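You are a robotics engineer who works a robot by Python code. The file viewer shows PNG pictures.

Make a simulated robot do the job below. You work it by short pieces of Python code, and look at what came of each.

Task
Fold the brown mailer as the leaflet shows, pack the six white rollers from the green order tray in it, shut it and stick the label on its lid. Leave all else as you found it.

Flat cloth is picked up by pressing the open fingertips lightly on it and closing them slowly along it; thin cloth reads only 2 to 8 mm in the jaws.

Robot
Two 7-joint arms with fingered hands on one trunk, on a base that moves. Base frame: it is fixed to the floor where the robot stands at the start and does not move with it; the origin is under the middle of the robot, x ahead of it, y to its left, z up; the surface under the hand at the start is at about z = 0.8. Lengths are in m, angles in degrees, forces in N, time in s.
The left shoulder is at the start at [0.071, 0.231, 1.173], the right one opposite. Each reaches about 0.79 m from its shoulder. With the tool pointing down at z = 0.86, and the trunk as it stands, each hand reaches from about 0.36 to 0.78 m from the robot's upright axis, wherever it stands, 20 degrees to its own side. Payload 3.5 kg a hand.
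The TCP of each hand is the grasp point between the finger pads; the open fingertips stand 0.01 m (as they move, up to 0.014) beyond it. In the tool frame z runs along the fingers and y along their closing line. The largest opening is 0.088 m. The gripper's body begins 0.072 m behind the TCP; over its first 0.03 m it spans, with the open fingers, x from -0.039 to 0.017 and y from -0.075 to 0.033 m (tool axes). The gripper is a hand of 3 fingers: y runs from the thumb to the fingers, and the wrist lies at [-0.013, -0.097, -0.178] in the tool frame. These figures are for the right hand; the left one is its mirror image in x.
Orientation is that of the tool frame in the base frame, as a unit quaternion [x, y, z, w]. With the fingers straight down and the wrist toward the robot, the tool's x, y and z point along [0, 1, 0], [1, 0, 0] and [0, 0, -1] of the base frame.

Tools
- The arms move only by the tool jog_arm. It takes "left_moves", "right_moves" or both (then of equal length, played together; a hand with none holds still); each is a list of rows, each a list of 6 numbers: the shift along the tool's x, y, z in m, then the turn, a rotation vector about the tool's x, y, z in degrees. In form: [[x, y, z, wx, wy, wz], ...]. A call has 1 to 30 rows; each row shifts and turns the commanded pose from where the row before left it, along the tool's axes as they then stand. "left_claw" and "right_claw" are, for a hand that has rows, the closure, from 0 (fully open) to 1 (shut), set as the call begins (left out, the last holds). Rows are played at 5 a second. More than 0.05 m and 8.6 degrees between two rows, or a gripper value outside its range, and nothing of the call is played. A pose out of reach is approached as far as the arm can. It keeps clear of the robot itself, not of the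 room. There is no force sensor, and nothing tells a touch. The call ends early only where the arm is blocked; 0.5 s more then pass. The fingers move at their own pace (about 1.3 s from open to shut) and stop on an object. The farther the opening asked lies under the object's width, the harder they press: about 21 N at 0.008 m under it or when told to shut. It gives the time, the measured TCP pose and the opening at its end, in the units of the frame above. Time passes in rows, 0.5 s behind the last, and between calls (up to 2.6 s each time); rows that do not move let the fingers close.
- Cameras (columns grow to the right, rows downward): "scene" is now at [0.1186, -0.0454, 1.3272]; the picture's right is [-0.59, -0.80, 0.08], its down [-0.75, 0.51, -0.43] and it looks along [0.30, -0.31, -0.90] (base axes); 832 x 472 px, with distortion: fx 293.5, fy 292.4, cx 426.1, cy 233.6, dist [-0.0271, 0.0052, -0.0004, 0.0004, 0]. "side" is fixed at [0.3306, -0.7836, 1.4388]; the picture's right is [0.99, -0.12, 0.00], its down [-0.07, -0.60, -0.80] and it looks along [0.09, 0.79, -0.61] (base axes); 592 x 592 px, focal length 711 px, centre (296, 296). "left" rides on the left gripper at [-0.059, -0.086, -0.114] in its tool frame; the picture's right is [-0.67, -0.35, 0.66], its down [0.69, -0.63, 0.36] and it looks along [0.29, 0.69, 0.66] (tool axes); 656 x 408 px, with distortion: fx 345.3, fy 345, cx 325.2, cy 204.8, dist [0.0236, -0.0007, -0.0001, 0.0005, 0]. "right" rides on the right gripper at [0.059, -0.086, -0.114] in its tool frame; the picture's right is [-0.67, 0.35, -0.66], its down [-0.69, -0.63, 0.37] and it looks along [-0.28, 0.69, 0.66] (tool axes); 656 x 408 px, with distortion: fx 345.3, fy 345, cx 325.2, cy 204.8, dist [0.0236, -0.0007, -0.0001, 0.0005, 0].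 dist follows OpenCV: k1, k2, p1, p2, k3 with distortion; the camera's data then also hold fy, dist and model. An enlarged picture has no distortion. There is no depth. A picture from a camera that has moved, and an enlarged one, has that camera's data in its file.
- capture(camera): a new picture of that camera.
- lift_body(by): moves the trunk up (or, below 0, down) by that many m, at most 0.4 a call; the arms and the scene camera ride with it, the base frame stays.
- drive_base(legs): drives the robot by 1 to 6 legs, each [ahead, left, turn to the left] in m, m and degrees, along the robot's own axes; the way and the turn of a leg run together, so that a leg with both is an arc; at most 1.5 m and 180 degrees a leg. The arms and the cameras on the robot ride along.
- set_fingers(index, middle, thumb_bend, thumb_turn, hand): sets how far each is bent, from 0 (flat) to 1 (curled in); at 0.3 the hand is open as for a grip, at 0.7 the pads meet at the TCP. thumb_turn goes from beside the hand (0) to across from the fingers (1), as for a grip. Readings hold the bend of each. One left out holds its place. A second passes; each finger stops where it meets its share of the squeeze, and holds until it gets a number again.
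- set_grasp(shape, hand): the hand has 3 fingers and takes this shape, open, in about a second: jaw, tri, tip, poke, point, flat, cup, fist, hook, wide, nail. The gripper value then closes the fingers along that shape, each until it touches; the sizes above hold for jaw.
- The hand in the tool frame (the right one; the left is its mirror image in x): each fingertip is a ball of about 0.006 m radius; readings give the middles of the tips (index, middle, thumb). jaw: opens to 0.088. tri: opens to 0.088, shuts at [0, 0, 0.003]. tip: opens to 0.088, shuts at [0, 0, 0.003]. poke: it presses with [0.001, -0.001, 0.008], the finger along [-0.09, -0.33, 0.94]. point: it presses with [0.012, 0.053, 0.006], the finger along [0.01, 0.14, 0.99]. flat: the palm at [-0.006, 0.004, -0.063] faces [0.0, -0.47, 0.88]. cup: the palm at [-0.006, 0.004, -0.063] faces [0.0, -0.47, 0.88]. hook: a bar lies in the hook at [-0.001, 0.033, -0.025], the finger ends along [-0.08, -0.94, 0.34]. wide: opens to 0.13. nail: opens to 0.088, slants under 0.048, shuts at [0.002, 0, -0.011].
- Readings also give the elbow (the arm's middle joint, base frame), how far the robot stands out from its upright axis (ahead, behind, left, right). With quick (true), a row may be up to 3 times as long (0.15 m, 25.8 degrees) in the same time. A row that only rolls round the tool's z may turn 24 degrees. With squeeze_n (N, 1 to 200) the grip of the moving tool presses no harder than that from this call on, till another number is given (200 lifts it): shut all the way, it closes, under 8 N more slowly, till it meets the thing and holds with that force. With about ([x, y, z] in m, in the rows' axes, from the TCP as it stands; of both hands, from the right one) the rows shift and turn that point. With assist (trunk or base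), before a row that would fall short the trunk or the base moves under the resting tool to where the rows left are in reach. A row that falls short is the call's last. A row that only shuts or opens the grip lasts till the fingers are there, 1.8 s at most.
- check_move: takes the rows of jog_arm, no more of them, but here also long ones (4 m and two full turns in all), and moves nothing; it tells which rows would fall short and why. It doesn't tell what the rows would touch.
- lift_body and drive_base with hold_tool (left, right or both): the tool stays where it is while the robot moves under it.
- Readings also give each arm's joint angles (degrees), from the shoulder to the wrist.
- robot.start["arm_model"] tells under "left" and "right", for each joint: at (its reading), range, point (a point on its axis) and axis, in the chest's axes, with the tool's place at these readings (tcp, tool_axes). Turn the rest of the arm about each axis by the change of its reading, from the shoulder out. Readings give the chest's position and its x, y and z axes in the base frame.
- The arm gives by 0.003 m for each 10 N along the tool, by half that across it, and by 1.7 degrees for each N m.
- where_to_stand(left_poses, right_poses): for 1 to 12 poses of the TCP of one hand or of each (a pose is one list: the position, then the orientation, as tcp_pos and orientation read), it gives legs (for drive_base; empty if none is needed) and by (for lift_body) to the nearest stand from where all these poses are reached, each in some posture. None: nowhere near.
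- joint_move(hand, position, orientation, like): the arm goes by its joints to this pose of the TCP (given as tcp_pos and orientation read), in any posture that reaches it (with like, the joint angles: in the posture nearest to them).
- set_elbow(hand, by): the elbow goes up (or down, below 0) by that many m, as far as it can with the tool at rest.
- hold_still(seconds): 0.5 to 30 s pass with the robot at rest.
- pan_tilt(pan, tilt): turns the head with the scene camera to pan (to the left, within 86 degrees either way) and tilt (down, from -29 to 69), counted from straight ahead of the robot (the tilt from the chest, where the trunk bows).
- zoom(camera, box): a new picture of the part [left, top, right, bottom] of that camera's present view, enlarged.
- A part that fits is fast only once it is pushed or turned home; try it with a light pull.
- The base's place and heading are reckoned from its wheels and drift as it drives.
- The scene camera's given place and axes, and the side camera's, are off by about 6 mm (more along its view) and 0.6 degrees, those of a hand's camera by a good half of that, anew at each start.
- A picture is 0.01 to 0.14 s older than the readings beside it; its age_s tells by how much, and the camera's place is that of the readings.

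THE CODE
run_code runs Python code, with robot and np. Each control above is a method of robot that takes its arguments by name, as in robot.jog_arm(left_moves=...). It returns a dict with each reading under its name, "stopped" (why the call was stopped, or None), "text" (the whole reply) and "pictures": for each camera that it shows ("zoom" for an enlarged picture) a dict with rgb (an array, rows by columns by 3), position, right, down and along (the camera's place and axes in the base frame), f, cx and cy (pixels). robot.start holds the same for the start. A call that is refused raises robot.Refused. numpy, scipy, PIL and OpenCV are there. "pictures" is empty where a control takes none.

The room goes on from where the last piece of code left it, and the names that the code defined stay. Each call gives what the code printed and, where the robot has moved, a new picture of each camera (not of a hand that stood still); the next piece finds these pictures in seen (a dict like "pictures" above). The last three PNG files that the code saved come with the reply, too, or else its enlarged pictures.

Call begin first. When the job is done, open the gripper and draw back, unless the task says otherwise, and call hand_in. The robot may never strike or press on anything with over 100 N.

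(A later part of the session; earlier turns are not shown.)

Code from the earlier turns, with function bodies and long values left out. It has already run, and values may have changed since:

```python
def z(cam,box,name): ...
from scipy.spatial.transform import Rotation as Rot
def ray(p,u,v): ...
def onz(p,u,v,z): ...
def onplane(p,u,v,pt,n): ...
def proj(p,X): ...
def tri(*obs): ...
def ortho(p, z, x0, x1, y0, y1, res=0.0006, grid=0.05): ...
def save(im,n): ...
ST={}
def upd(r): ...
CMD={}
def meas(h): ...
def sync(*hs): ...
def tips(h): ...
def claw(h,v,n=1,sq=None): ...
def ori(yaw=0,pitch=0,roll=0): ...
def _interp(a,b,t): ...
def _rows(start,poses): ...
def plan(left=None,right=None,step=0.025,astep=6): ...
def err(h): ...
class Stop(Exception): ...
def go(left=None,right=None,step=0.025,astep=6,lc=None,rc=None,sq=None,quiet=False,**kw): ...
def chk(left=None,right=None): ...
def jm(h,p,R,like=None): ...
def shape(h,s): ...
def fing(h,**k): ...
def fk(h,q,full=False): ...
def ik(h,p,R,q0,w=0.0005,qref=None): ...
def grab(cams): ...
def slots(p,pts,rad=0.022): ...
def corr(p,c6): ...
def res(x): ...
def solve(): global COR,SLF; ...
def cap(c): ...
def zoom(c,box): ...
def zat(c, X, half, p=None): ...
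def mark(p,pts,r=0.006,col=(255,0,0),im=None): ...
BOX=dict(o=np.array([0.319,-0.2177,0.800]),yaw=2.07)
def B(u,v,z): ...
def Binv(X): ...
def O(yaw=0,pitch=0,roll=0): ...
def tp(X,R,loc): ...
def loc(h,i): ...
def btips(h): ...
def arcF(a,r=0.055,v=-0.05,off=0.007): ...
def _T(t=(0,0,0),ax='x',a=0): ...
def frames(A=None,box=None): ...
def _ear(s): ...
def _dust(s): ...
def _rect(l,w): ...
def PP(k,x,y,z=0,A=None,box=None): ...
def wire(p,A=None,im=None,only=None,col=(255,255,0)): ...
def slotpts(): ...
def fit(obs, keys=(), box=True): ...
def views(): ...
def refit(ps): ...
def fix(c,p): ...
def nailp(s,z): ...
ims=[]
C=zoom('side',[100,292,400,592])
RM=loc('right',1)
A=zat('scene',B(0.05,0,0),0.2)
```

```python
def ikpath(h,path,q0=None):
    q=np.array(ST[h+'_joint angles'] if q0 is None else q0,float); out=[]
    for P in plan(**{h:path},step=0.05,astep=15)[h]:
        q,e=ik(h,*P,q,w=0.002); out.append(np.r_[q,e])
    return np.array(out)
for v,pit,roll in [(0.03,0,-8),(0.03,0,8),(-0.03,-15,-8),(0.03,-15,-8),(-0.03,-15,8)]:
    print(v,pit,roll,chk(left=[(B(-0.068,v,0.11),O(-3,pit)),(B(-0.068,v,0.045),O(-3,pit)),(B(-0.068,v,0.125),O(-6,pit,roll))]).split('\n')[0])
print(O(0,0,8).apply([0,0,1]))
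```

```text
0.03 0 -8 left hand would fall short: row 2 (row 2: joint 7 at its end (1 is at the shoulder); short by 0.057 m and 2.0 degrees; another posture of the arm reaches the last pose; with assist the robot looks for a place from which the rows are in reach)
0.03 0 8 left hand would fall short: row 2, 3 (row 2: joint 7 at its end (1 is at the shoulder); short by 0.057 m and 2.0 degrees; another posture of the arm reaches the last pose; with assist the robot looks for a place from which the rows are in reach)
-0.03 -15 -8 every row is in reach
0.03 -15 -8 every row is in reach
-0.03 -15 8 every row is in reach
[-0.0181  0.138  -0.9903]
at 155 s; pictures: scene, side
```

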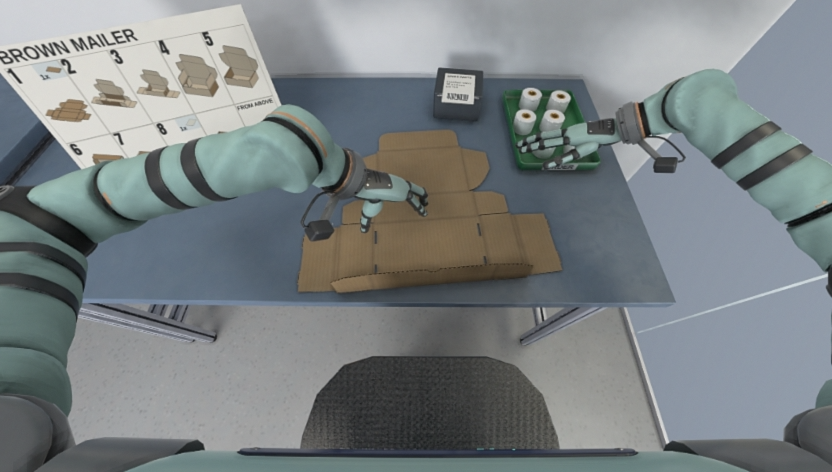

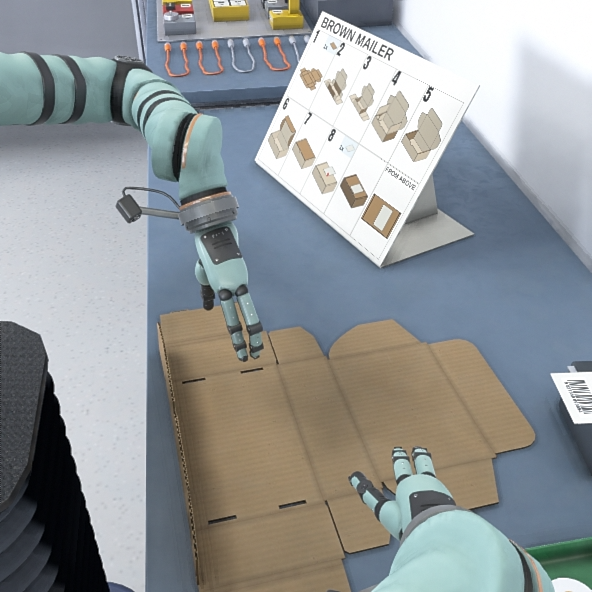

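```python
go(left=[(B(-0.071,-0.03,0.11),O(-2,-13)),(B(-0.071,-0.03,0.045),O(-2,-13))],lc=0.3)
claw('left',1.0,sq=15); print(ST['left_grip_width'],btips('left'))
PG=CMD['left']
Rl=Rot.from_euler('z',BOX['yaw']-4,degrees=True)*Rot.from_euler('x',-9,degrees=True)*Rot.from_euler('z',-BOX['yaw'],degrees=True)
go(left=[(PG[0]+[0,0,0.03],PG[1]),(PG[0]+[0,0,0.075],Rl*PG[1])],step=0.01,astep=2)
print(ST['left_grip_width'],ST['left_joint angles'])
```

```text
left at [ 0.2622 -0.2577  0.8443] err mm [ 0.3 -0.3 -0.7] deg [ 0.1  0.2 -0.4]
0.0004 [[-70.0, -34.4, 41.3], [-68.5, -21.4, 40.5], [-79.8, -29.9, 44.2]]
left at [ 0.2614 -0.2581  0.9191] err mm [-0.5 -0.7 -0.9] deg [ 0.   0.1 -0.1]
0.0003 [84.0, 29.2, -74.7, 129.5, 92.7, -116.9, 154.4]
at 164 s; pictures: scene, left, side
```

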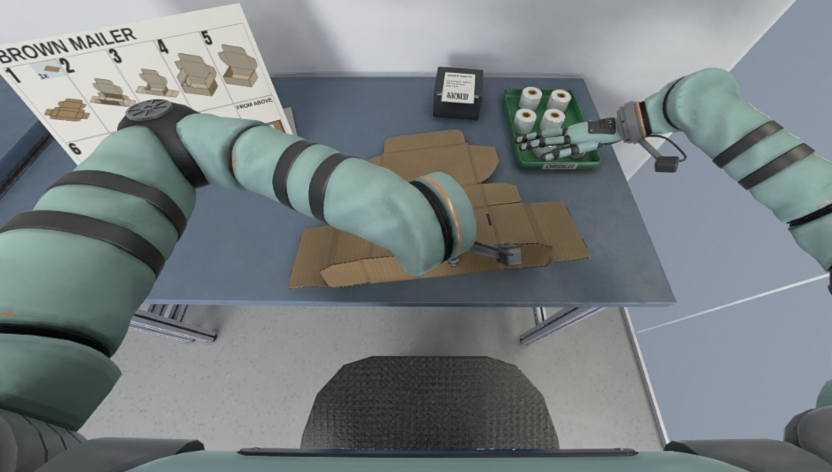

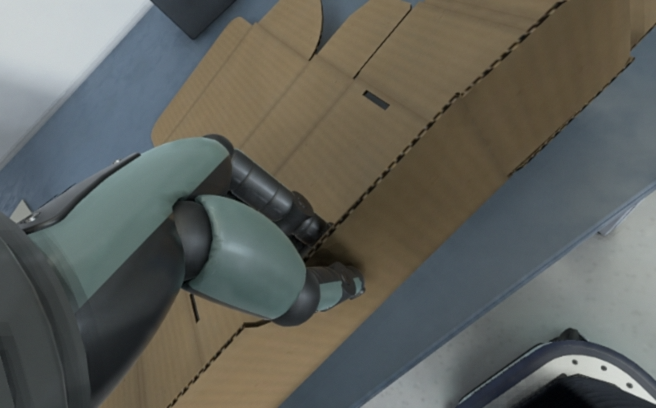

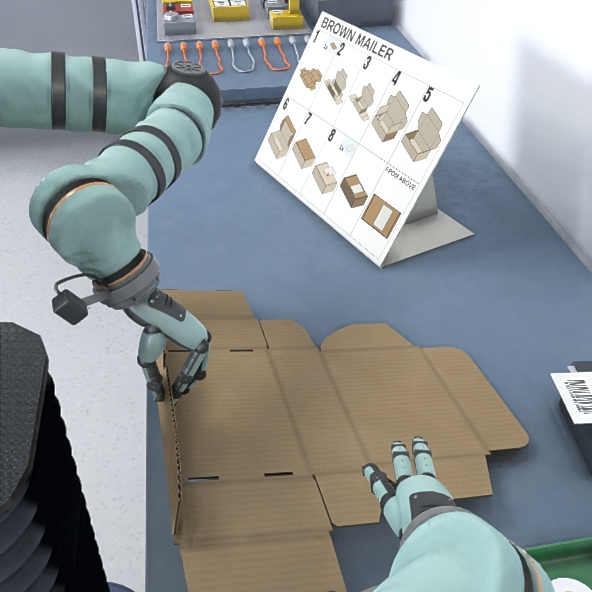

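```python
A=zoom('scene',[400,120,610,240]); Pr=cap('right'); C=zoom('side',[280,300,560,580])
save(A['rgb'],'a.png'); save(Pr['rgb'],'b.png'); save(C['rgb'],'c.png')
```

```text
at 164 s; pictures: a.png, b.png, c.png
```

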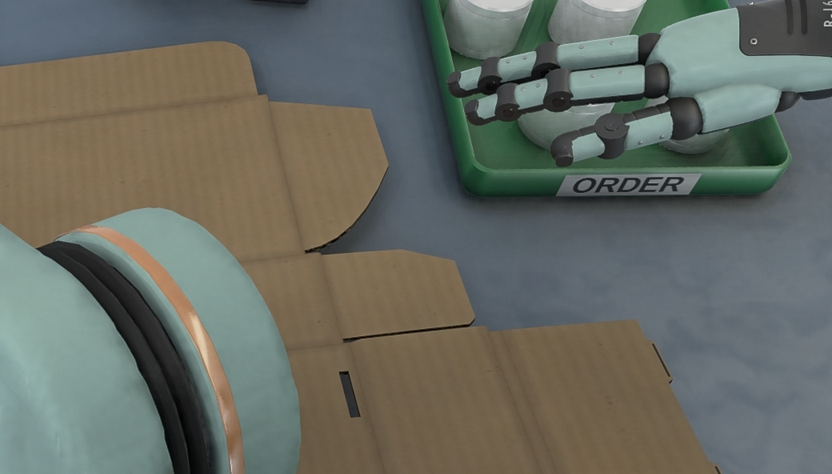

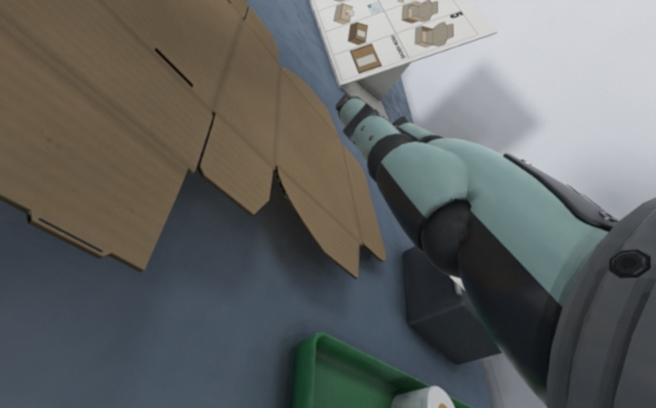

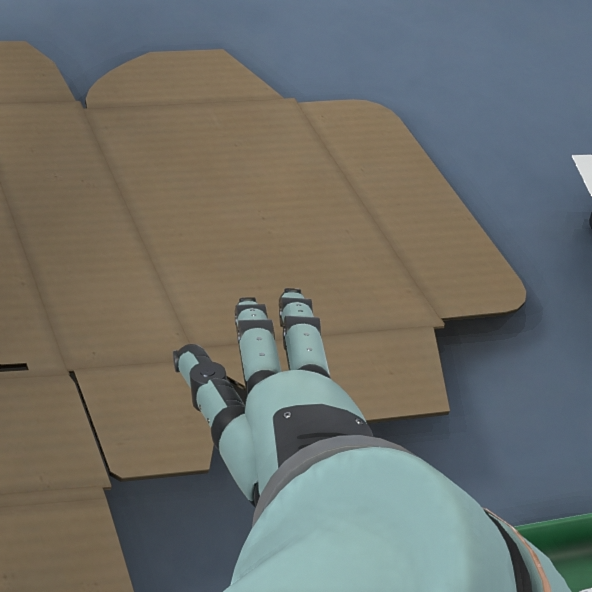

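```python
print('flap tip',tri((A,371,109),(Pr,357,277),(C,449,412)))
print('flap bend',tri((A,388,165),(Pr,326,255)))
print('lid corner',tri((A,267,96),(C,443,325)))
print('ear tip',tri((A,455,262),(Pr,254,214),(C,209,469)))
print('wing corner',tri((A,636,320),(Pr,143,270)))
print('lid/back',tri((A,321,254),(Pr,275,168)))
print('tray',onz(A,466,194,0.8),onz(A,768,194,0.8),tri((A,461,160),(Pr,314,335)))
```

```text
flap tip (array([ 0.5815, -0.3579,  0.8371]), [0.0006, 0.0017, 0.0014])
flap bend (array([ 0.5344, -0.3636,  0.8423]), [0.0004, 0.0004])
lid corner (array([ 0.602 , -0.2986,  0.8262]), [0.0003, 0.0003])
ear tip (array([ 0.4553, -0.3893,  0.8565]), [0.0005, 0.0006, 0.0008])
wing corner (array([ 0.4102, -0.4685,  0.8721]), [0.0002, 0.0002])
lid/back (array([ 0.4633, -0.3215,  0.8489]), [0.0003, 0.0003])
tray [ 0.5527 -0.4209  0.8   ] [ 0.5612 -0.6032  0.8   ] (array([ 0.5601, -0.4143,  0.8153]), [0.0039, 0.0039])
at 164 s; pictures: none, as the robot has not moved
```

```python
RM=loc('right',1); RF=ori(88,12)
path=[tp([0.515,-0.39,0.90],RF,RM),tp([0.515,-0.385,0.812],RF,RM),tp([0.515,-0.28,0.811],RF,RM)]
print(chk(right=path))
go(right=path[0]); go(right=path[1:],step=0.012)
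print(tips('right'))
```

```text
every row is in reach
right fingertips at the last pose, as now bent (base frame): [[0.495, -0.289, 0.814], [0.514, -0.281, 0.811], [0.469, -0.325, 0.826]]
right at [ 0.5014 -0.4749  0.867 ] err mm [-1.4 -0.9  1.7] deg [-0.2 -0.  -0.1]
right at [ 0.5038 -0.3641  0.7776] err mm [ 1.  -0.1  1.3] deg [-0.1 -0.1 -0.1]
[[ 0.4961 -0.2885  0.8153]
 [ 0.5161 -0.2801  0.8122]
 [ 0.4707 -0.3242  0.8271]]
at 170 s; pictures: scene, right, side
```

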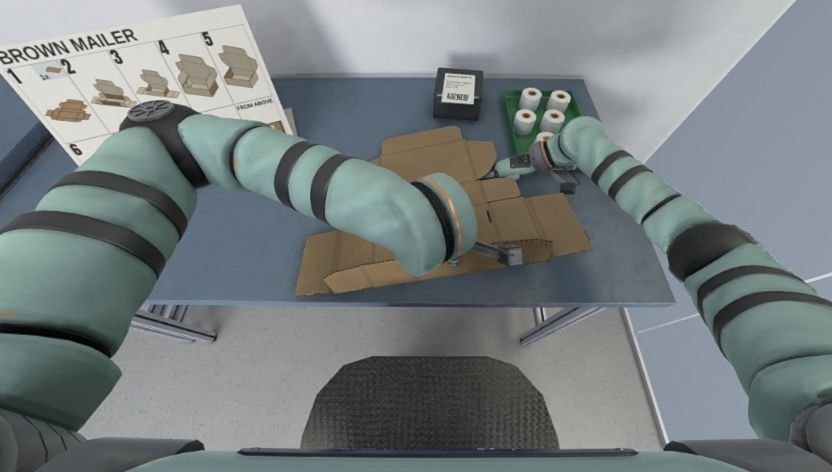

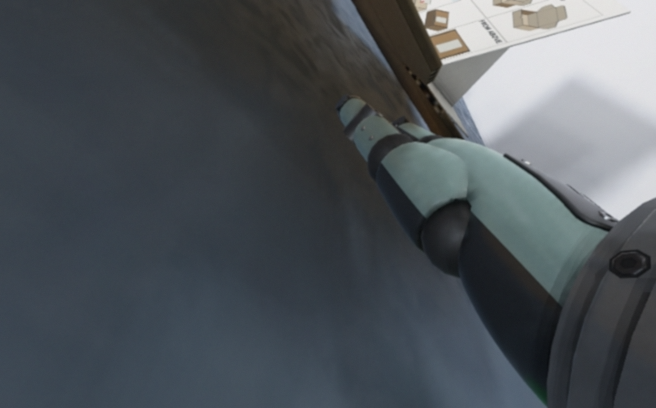

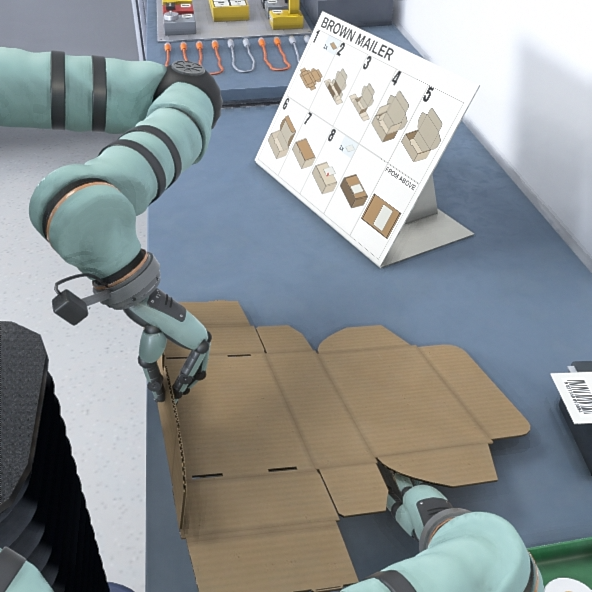

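```python
Rz=Rot.from_euler('z',-9,degrees=True)
go(left=[(PG[0]+[0,0,0.05],Rot.from_euler('z',-5,degrees=True)*Rl*PG[1]),(PG[0]+[0,0,0.004],Rz*PG[1])],step=0.008,astep=1.5)
claw('left',0.4)
go(left=(CMD['left'][0]+[0,0,0.06],CMD['left'][1]),step=0.015)
```

```text
left at [ 0.2619 -0.2591  0.8491] err mm [ 0.  -1.7  0.1] deg [ 0.1 -0.3  0.2]
left at [ 0.2612 -0.2593  0.9104] err mm [-0.7 -1.9  1.4] deg [-0.1 -0.2  0. ]
at 176 s; pictures: scene, left, side
```

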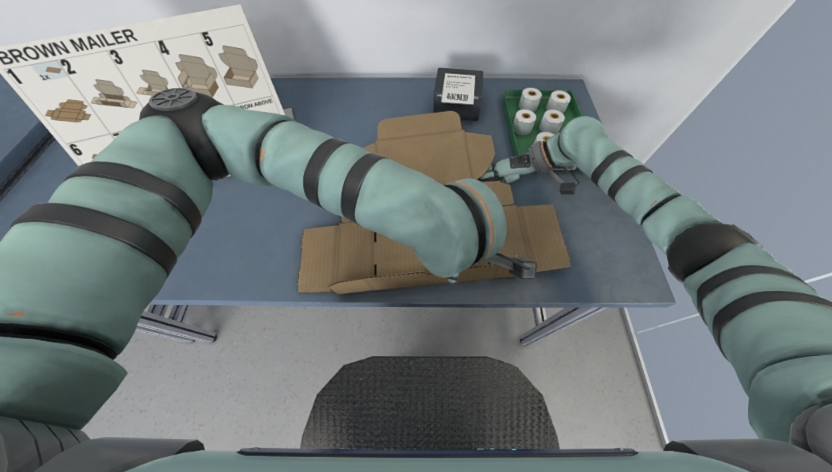

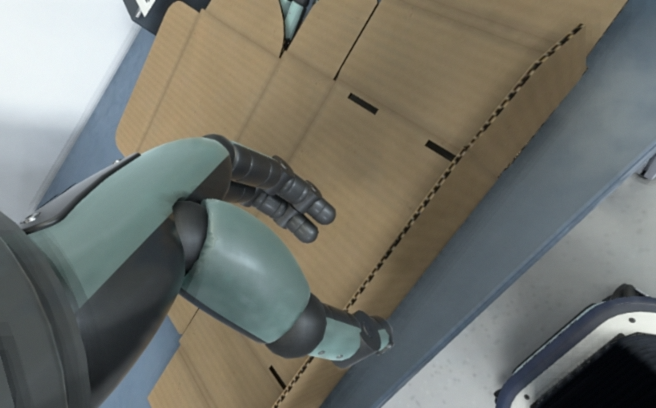

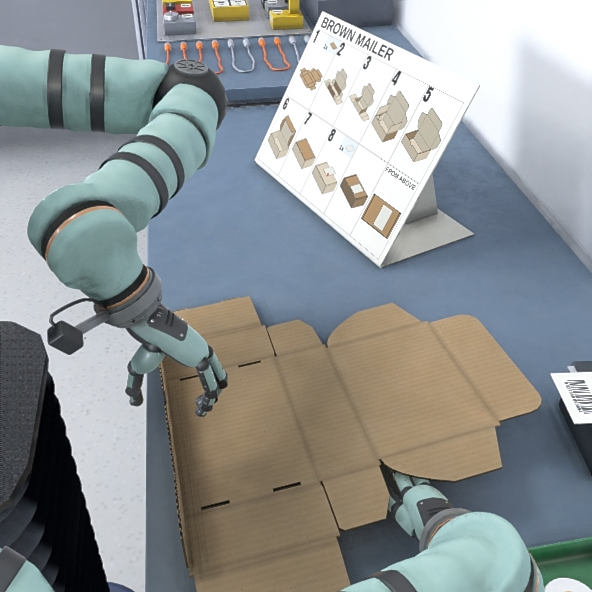

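```python
go(left=[(B(-0.03,0.0,0.13),O(-40,0)),(B(0.02,0.015,0.10),O(-90,0)),(B(0.02,0.015,0.045),O(-90,0))],lc=0.0)
go(left=(B(0.02,0.015,0.006),O(-90,0)),step=0.004)
C=zoom('side',[100,292,400,592]); refit([C,cap('left')])
A=zat('scene',B(0.1,0,0),0.2); save(wire(A,dict(Bk=20)),'a.png'); print(btips('left'),btips('right'))
```

```text
left at [ 0.3469 -0.2017  0.8442] err mm [ 0.7 -0.8 -0.8] deg [ 0.1  0.  -0. ]
left at [ 0.3486 -0.2018  0.8118] err mm [ 2.4 -0.9  5.8] deg [-0.9 -0.4  0.4]
box [ 0.3261 -0.2186  0.8   ] 7.88 {} res mm [ 0.2  0.4 -0.2 -0.2  0.  -0.1]
[[19.5, -36.7, 10.7], [34.7, -36.7, 9.0], [24.5, 62.8, 9.8]] [[157.3, -93.0, 8.4], [178.8, -86.8, 9.1], [128.1, -123.9, 24.1]]
at 186 s; pictures: scene, left, side, a.png
```

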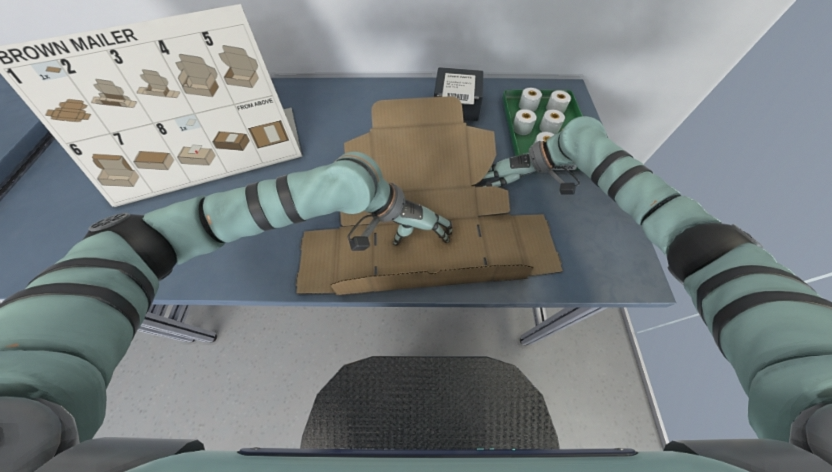

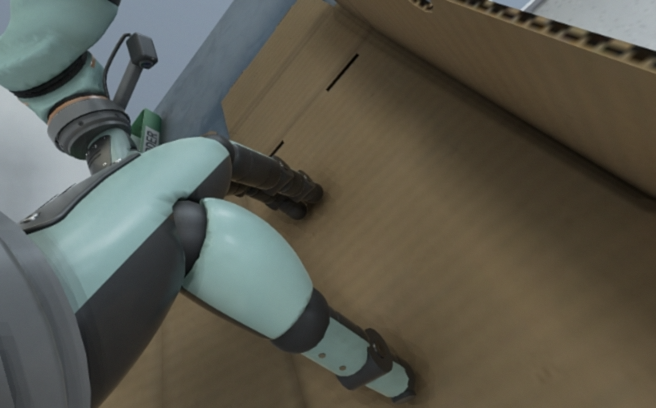

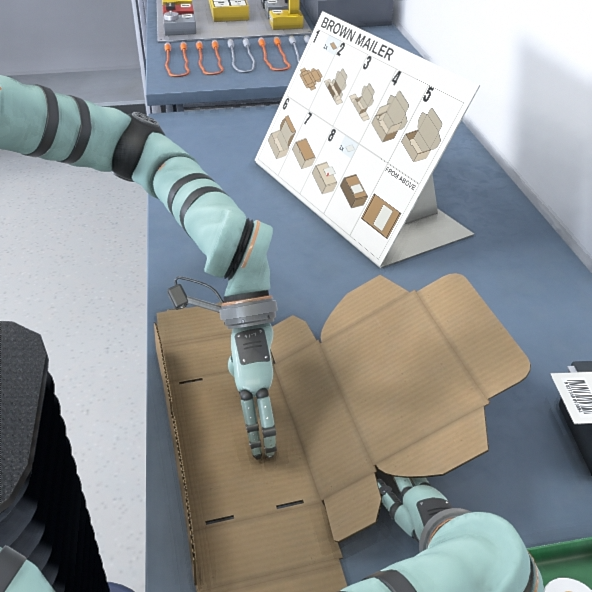

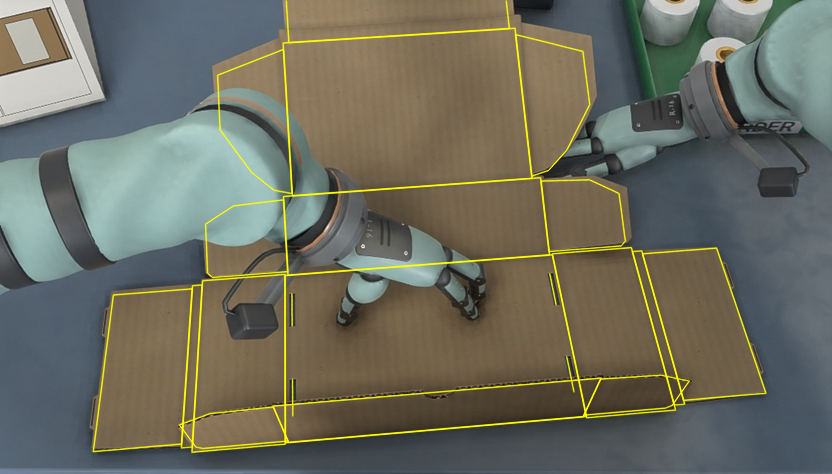

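```python
def about(P,pt,axis,deg,frac=1.0):
    Q=Rot.from_rotvec(np.array(axis)/np.linalg.norm(axis)*np.radians(deg))
    return (pt+Q.apply(P[0]-pt),Q*P[1])
def bdir(u,v,z): return B(u,v,z)-B(0,0,0)
P0=CMD['right']
path=[about(P0,B(0.072,0,0.002),bdir(0,-1,0),a) for a in range(5,56,5)]
print(chk(right=path).split('\n')[0])
go(right=path,step=0.01,astep=4)
print(btips('left'),btips('right'),ST['right_joint angles'])
```

```text
every row is in reach
right at [ 0.4871 -0.3678  0.8562] err mm [-1.4 -1.9  0.9] deg [ 0.4 -0.  -0.4]
[[14.7, -39.1, 11.7], [28.7, -38.7, 10.2], [20.5, 60.4, 10.4]] [[110.8, -94.7, 81.3], [126.3, -89.1, 94.4], [87.4, -125.2, 66.5]] [22.8, 40.7, -20.4, 99.1, 104.4, -40.5, -99.3]
at 193 s; pictures: scene, right, side
```

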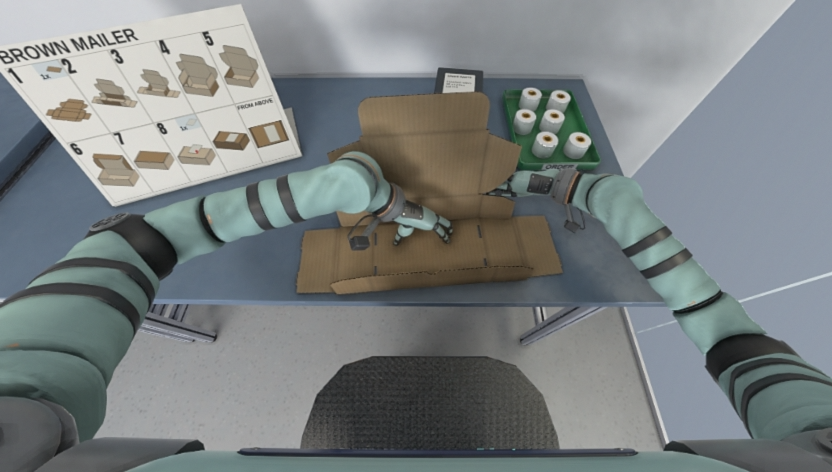

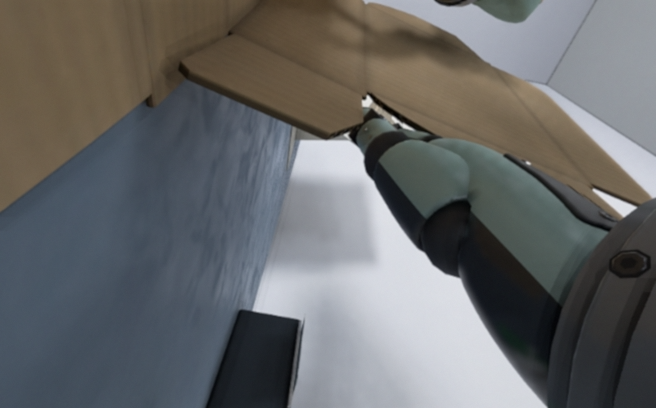

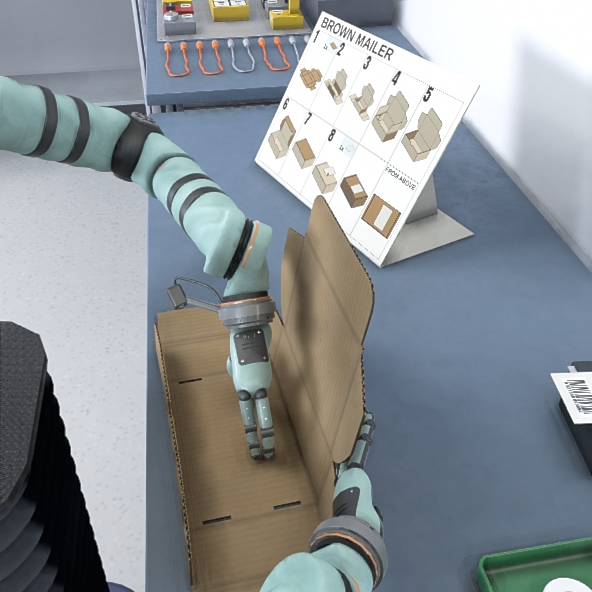

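```python
C1=zoom('side',[150,170,500,520]); refit([zoom('side',[100,292,400,592]),cap('left')])
go(right=[about(P0,B(0.072,0,0.002),bdir(0,-1,0),a) for a in range(50,9,-10)],step=0.015,astep=5)
C=zoom('side',[150,170,570,590]); refit([zoom('side',[100,292,400,592]),cap('left')])
save(np.hstack([wire(C1,dict(Bk=72,lid=10)),wire(C,dict(Bk=40,lid=0))]),'a.png')
```

```text
box [ 0.3235 -0.2189  0.8   ] 7.25 {} res mm [ 0.2  0.4 -0.3 -0.2  0.1 -0.1]
right at [ 0.5039 -0.366   0.7923] err mm [-2.  -2.4  0.4] deg [ 0.2 -0.2  0. ]
box [ 0.3234 -0.219   0.8   ] 7.25 {} res mm [ 0.2  0.5 -0.3 -0.2  0.1 -0.1]
at 201 s; pictures: scene, right, side, a.png
```

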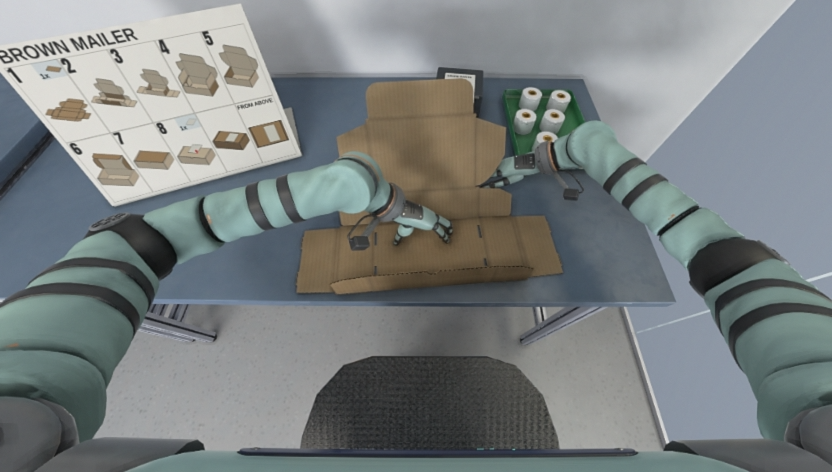

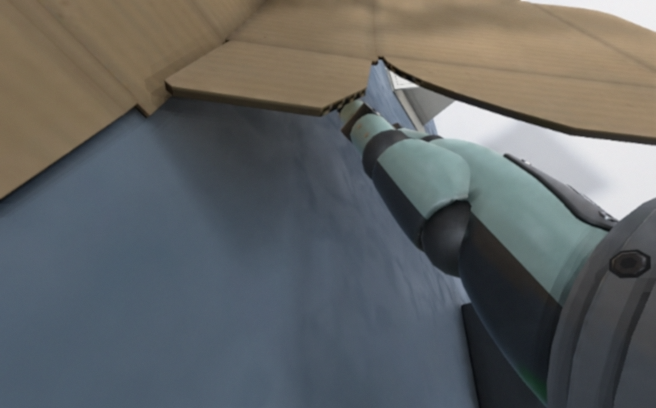

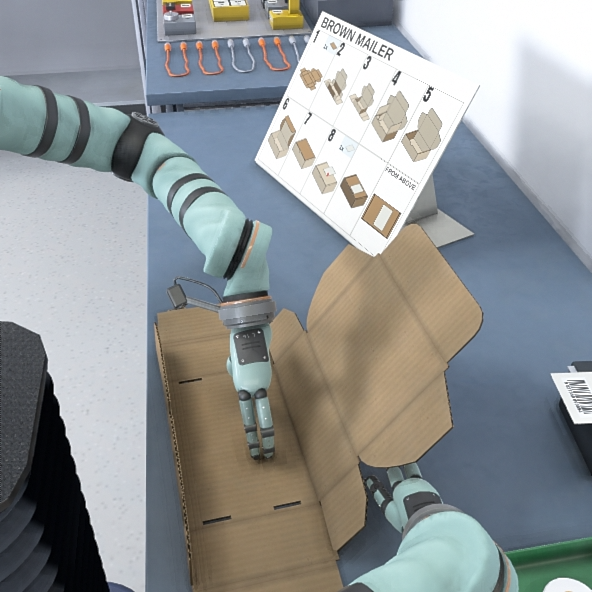

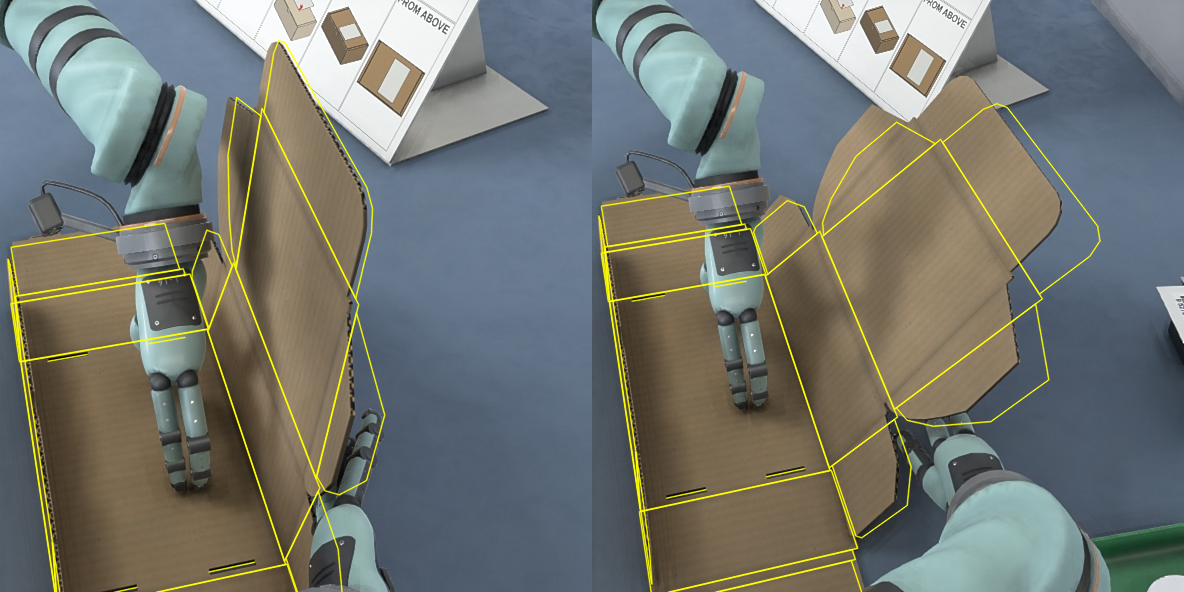

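```python
P=CMD['left']
go(left=(P[0]+[0,0,0.002],P[1]),quiet=True)
go(left=about(CMD['left'],P[0],[0,0,1],-6),astep=1)
go(left=(CMD['left'][0]+[0,0,0.018],CMD['left'][1]),step=0.006)
C=zoom('side',[100,292,400,592]); refit([C,cap('left')])
go(left=[(B(-0.033,0.02,0.024),O(-90,0))]); go(left=[(B(-0.033,0.02,0.005),O(-90,0))],step=0.005)
C=zoom('side',[100,292,400,592]); refit([C,cap('left')])
RF=O(115,12,0)
def arcB(a,r=0.056,v=-0.06,off=0.007):
    a=np.radians(a); return B(0.072+r*np.cos(a)+off*np.sin(a),v,0.001+r*np.sin(a)-off*np.cos(a))
for yaw in (105,115):
    print(chk(right=[tp(arcB(a),O(yaw,12),RM) for a in (30,60,90,135)]).split('\n')[0])
```

```text
left at [ 0.3474 -0.2045  0.8124] err mm [ 1.2 -3.6  4.4] deg [-0.9 -0.2 -0. ]
left at [ 0.346  -0.202   0.8265] err mm [-0.2 -1.1  0.5] deg [-0.1 -0.1 -0.2]
box [ 0.3212 -0.2186  0.8   ] 7.14 {} res mm [ 0.2  0.5 -0.3 -0.2  0.1 -0.1]
left at [ 0.2845 -0.2045  0.8245] err mm [-1.5 -1.7  0.5] deg [ 0.1 -0.2 -0.4]
left at [ 0.2867 -0.204   0.8101] err mm [ 0.7 -1.2  5.1] deg [-1.  -0.6 -0.4]
box [ 0.3217 -0.2186  0.8   ] 6.91 {} res mm [ 0.   0.4 -0.1 -0.1  0.1 -0.2]
every row is in reach
every row is in reach
at 212 s; pictures: scene, left, side, 269_zoom.png, 273_zoom.png
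```

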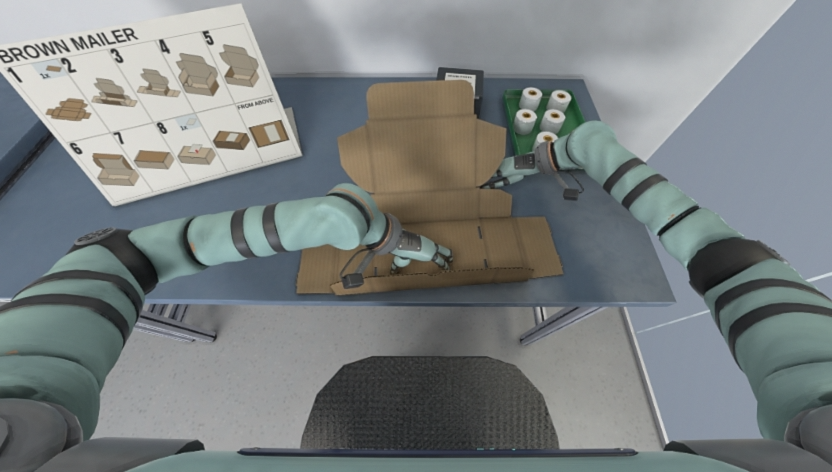

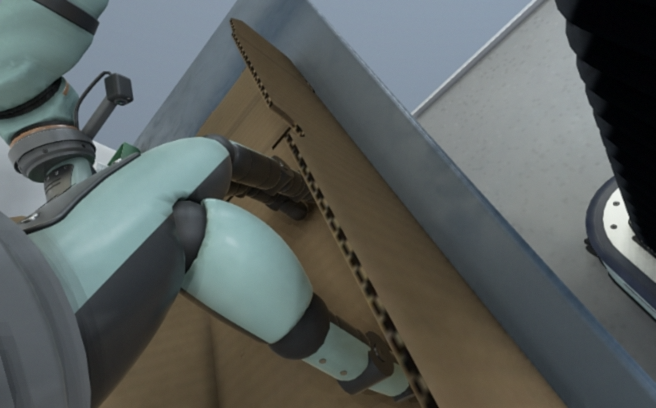

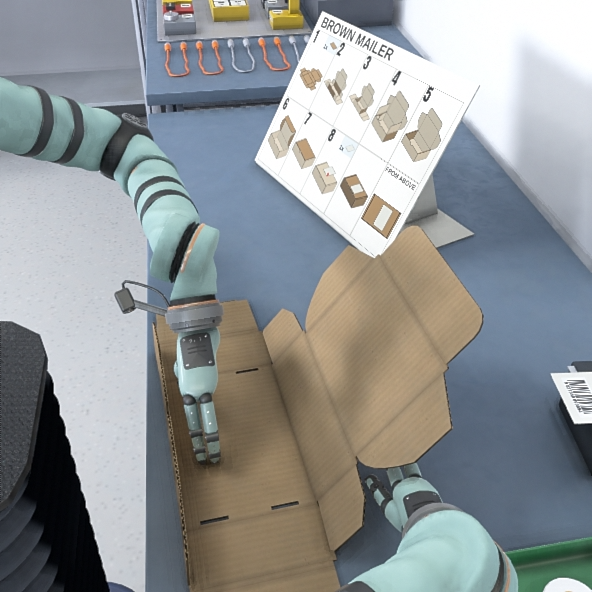

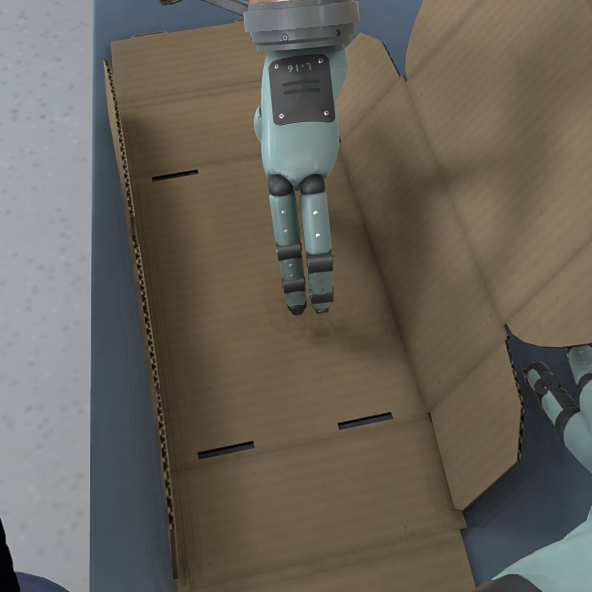

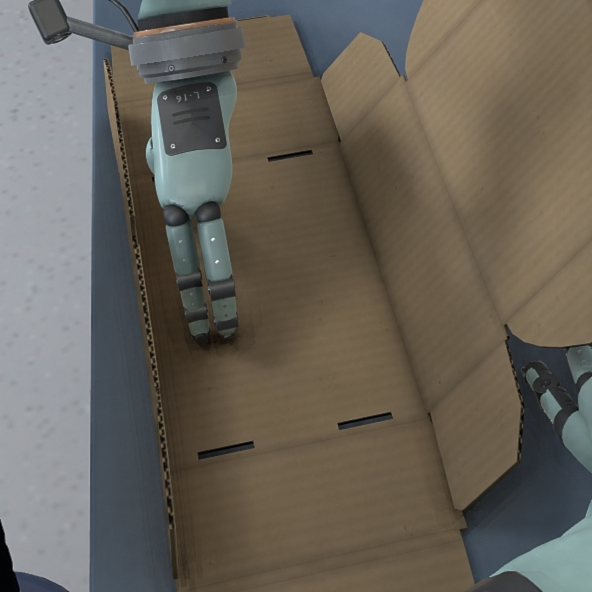

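```python
def hand_spheres(h,P=None,ft=None):
    p,R=P or meas(h); m=np.array([1,1,1.]) if h=='right' else np.array([-1,1,1.])
    ft=np.array(ST[h+'_fingertips'] if ft is None else ft)
    S=[('idx',ft[0],.006),('mid',ft[1],.006),('thb',ft[2],.0065)]
    for n,c,r in [('mcpI',(.009,.022,-.062),.009),('mcpM',(-.009,.024,-.064),.009),('palm1',(0,.005,-.078),.02),('palm2',(-.002,-.03,-.102),.022),('tbase',(.006,-.034,-.075),.013),('flange',(-.008,-.065,-.135),.042),('wrist',(-.013,-.097,-.178),.048),('cam',(.063,-.094,-.122),.024)]:
        S.append((n,np.array(c)*m,r))
    return [(n,p+R.apply(c),r) for n,c,r in S]
def OB(rho,yaw,pit): return Rot.from_rotvec(bdir(0,-1,0)*np.radians(rho))*O(yaw,pit)
for rho,yaw,pit in [(0,115,12),(25,112,18),(35,112,22),(35,115,15)]:
    for a in (40,70):
        P=tp(arcB(a),OB(rho,yaw,pit),RM); n=np.array([np.sin(np.radians(a)),0,-np.cos(np.radians(a))])
        print(rho,yaw,pit,a,' '.join('%s %d/%d/%d'%(k,1000*((Binv(c)-[.072,0,.001])@n-r),1000*(c[2]-.8-r),1000*Binv(c)[1]) for k,c,r in hand_spheres('right',P)))
```

```text
0 115 12 40 idx -9/27/-76 mid 4/21/-61 thb -22/38/-120 mcpI -15/53/-136 mcpM -7/55/-127 palm1 -25/54/-150 palm2 -27/68/-185 tbase -2/50/-187 flange -52/73/-220 wrist -71/102/-254 cam -54/72/-273
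0 115 12 70 idx -11/47/-76 mid 2/41/-61 thb -22/58/-120 mcpI 2/72/-136 mcpM 15/75/-127 palm1 2/73/-150 palm2 12/88/-185 tbase 23/69/-187 flange 5/93/-220 wrist 7/122/-254 cam -20/92/-273
25 112 18 40 idx -3/20/-76 mid 4/22/-61 thb -13/23/-120 mcpI -20/48/-139 mcpM -18/57/-131 palm1 -36/53/-155 palm2 -46/69/-192 tbase -13/49/-191 flange -80/77/-230 wrist -110/108/-269 cam -56/51/-279
25 112 18 70 idx -9/40/-76 mid 3/41/-61 thb -21/42/-120 mcpI -9/67/-139 mcpM 0/76/-131 palm1 -15/72/-155 palm2 -14/88/-192 tbase 7/69/-191 flange -33/96/-230 wrist -46/127/-269 cam -40/71/-279
35 112 22 40 idx 0/18/-76 mid 4/22/-60 thb -6/16/-120 mcpI -17/43/-140 mcpM -18/55/-133 palm1 -35/49/-157 palm2 -45/64/-195 tbase -10/46/-192 flange -80/71/-234 wrist -112/101/-275 cam -44/38/-281
35 112 22 70 idx -7/37/-76 mid 4/42/-60 thb -16/36/-120 mcpI -8/63/-140 mcpM -1/74/-133 palm1 -16/68/-157 palm2 -16/84/-195 tbase 8/66/-192 flange -37/91/-234 wrist -54/120/-275 cam -34/57/-281
35 115 15 40 idx -1/19/-76 mid 4/22/-61 thb -12/23/-120 mcpI -27/53/-137 mcpM -28/64/-128 palm1 -47/61/-152 palm2 -62/81/-187 tbase -26/63/-188 flange -102/93/-223 wrist -139/127/-259 cam -69/64/-276
35 115 15 70 idx -7/39/-76 mid 4/42/-61 thb -19/42/-120 mcpI -14/73/-137 mcpM -7/84/-128 palm1 -24/80/-152 palm2 -27/101/-187 tbase -1/83/-188 flange -53/113/-223 wrist -73/147/-259 cam -49/83/-276
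at 212 s; pictures: none, as the robot has not moved
```

```python
go(right=(CMD['right'][0]+[0,0,0.012],CMD['right'][1]),quiet=True)
fing('right',thumb_bend=0.9,thumb_turn=0.7); print(ST['right_fingertips'],btips('right'))
RI=loc('right',0); RF=O(118,10)
path=[tp(arcB(a,r=0.056,v=-0.07),RF,RI) for a in (47,55,65,75,85,95,105)]
print(chk(right=path).split('\n')[0])
go(right=path,step=0.007,astep=3)
print(btips('right'),btips('left'))
C1=zoom('side',[100,170,500,570]); refit([zoom('side',[100,292,400,592]),cap('left')])
save(wire(C1,dict(Bk=103,lid=10)),'a.png')
```

```text
[[0.0094, 0.0808, -0.0206], [-0.0096, 0.0869, -0.0142], [0.053, 0.0265, -0.0382]] [[159.0, -91.6, 42.5], [179.4, -87.3, 41.1], [107.0, -141.1, 39.0]]
every row is in reach
right at [ 0.4448 -0.3381  0.8229] err mm [-0.3 -0.8  0.3] deg [ 0.3  0.1 -1.4]
[[69.0, -69.5, 55.0], [77.7, -52.8, 53.5], [69.8, -139.5, 49.4]] [[-38.6, -31.1, 11.3], [-25.0, -31.1, 8.6], [-33.8, 67.8, 9.3]]
box [ 0.3215 -0.219   0.8   ] 6.78 {} res mm [ 0.   0.5 -0.1 -0.1  0.1 -0.3]
at 224 s; pictures: scene, right, left, side, a.png
```

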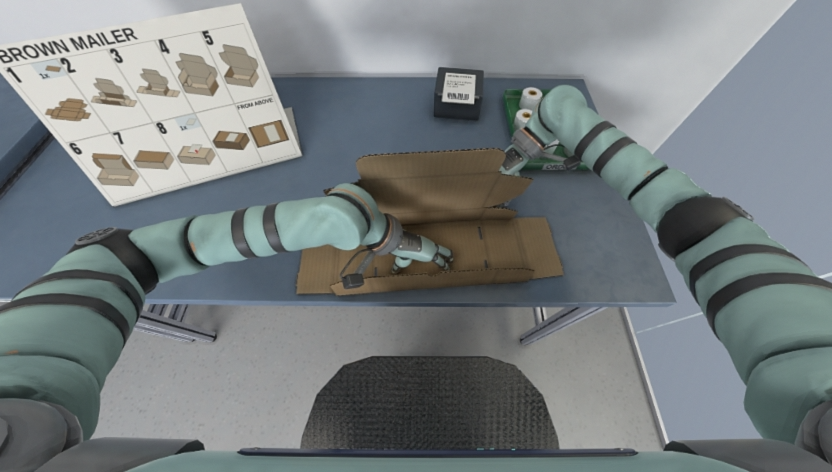

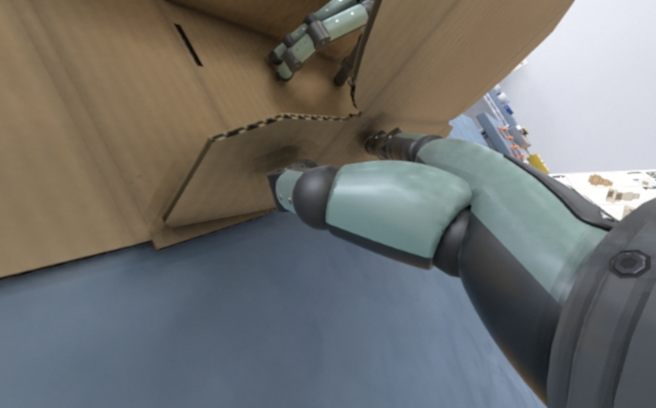

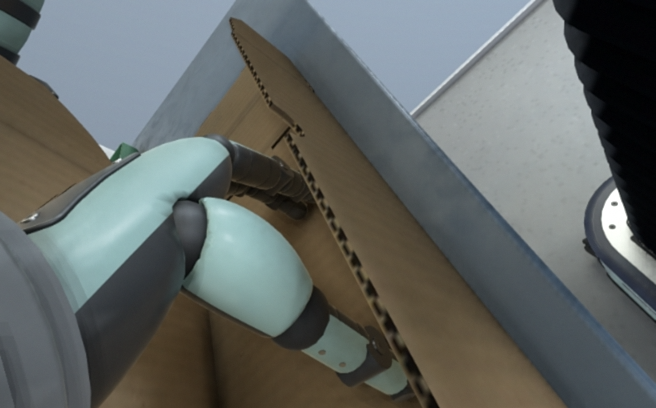

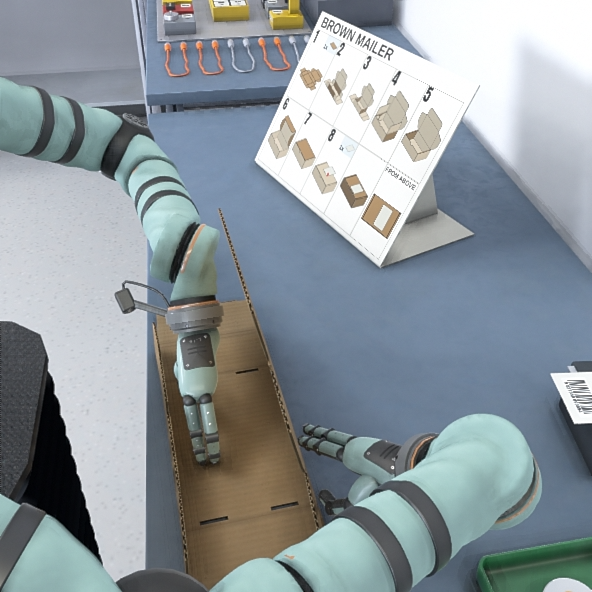

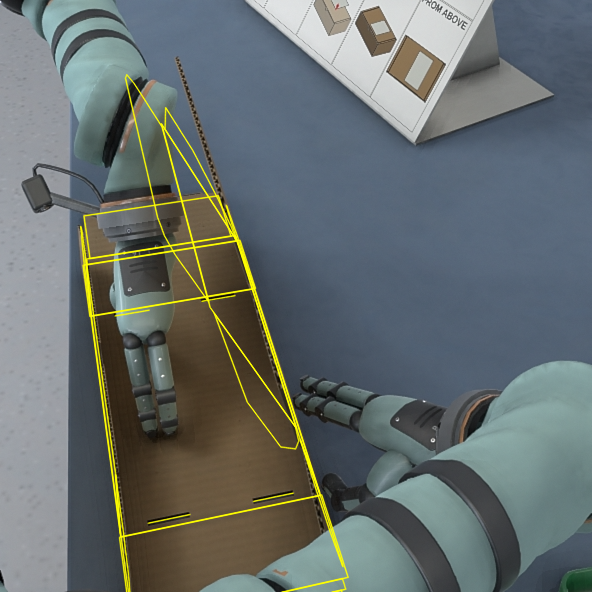

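```python
go(right=[tp(arcB(a,r=0.056,v=-0.07),RF,RI) for a in (90,75,58)],step=0.012)
fing('right',thumb_bend=1.0,thumb_turn=1.0); print(ST['right_fingertips'],btips('right'))
go(left=(CMD['left'][0]+[0,0,0.02],CMD['left'][1]),step=0.006)
go(left=[(B(-0.03,0.172,0.026),O(-90,0))]); go(left=[(B(-0.03,0.172,0.004),O(-90,0))],step=0.005)
print(btips('left'))
C1=zoom('side',[100,170,500,570]); refit([zoom('side',[100,292,400,592]),cap('left')])
save(wire(C1,dict(Bk=65,lid=5)),'a.png')
```

```text
right at [ 0.4868 -0.3348  0.8104] err mm [-1.  -2.  -0.1] deg [ 0.3 -0.1 -0.9]
[[0.0106, 0.0808, -0.0202], [-0.0092, 0.0897, -0.0148], [0.0307, 0.0332, -0.0382]] [[105.7, -70.8, 44.7], [118.9, -53.1, 41.1], [110.7, -124.5, 53.9]]
left at [ 0.2885 -0.204   0.8258] err mm [ 2.5 -1.2  0.8] deg [ 0.1 -0.1 -0.3]
left at [ 0.2725 -0.0525  0.8253] err mm [ 1.1 -0.7 -0.7] deg [ 0.  -0.1  0.1]
left at [ 0.2726 -0.0533  0.8102] err mm [ 1.2 -1.5  6.2] deg [-1.1 -0.5  0.1]
[[-34.0, 120.1, 9.3], [-20.0, 120.8, 9.0], [-28.6, 221.9, 7.8]]
box [ 0.3212 -0.2186  0.8   ] 6.77 {} res mm [-0.4  0.1  0.4 -0.1]
at 234 s; pictures: scene, right, left, side, a.png
```

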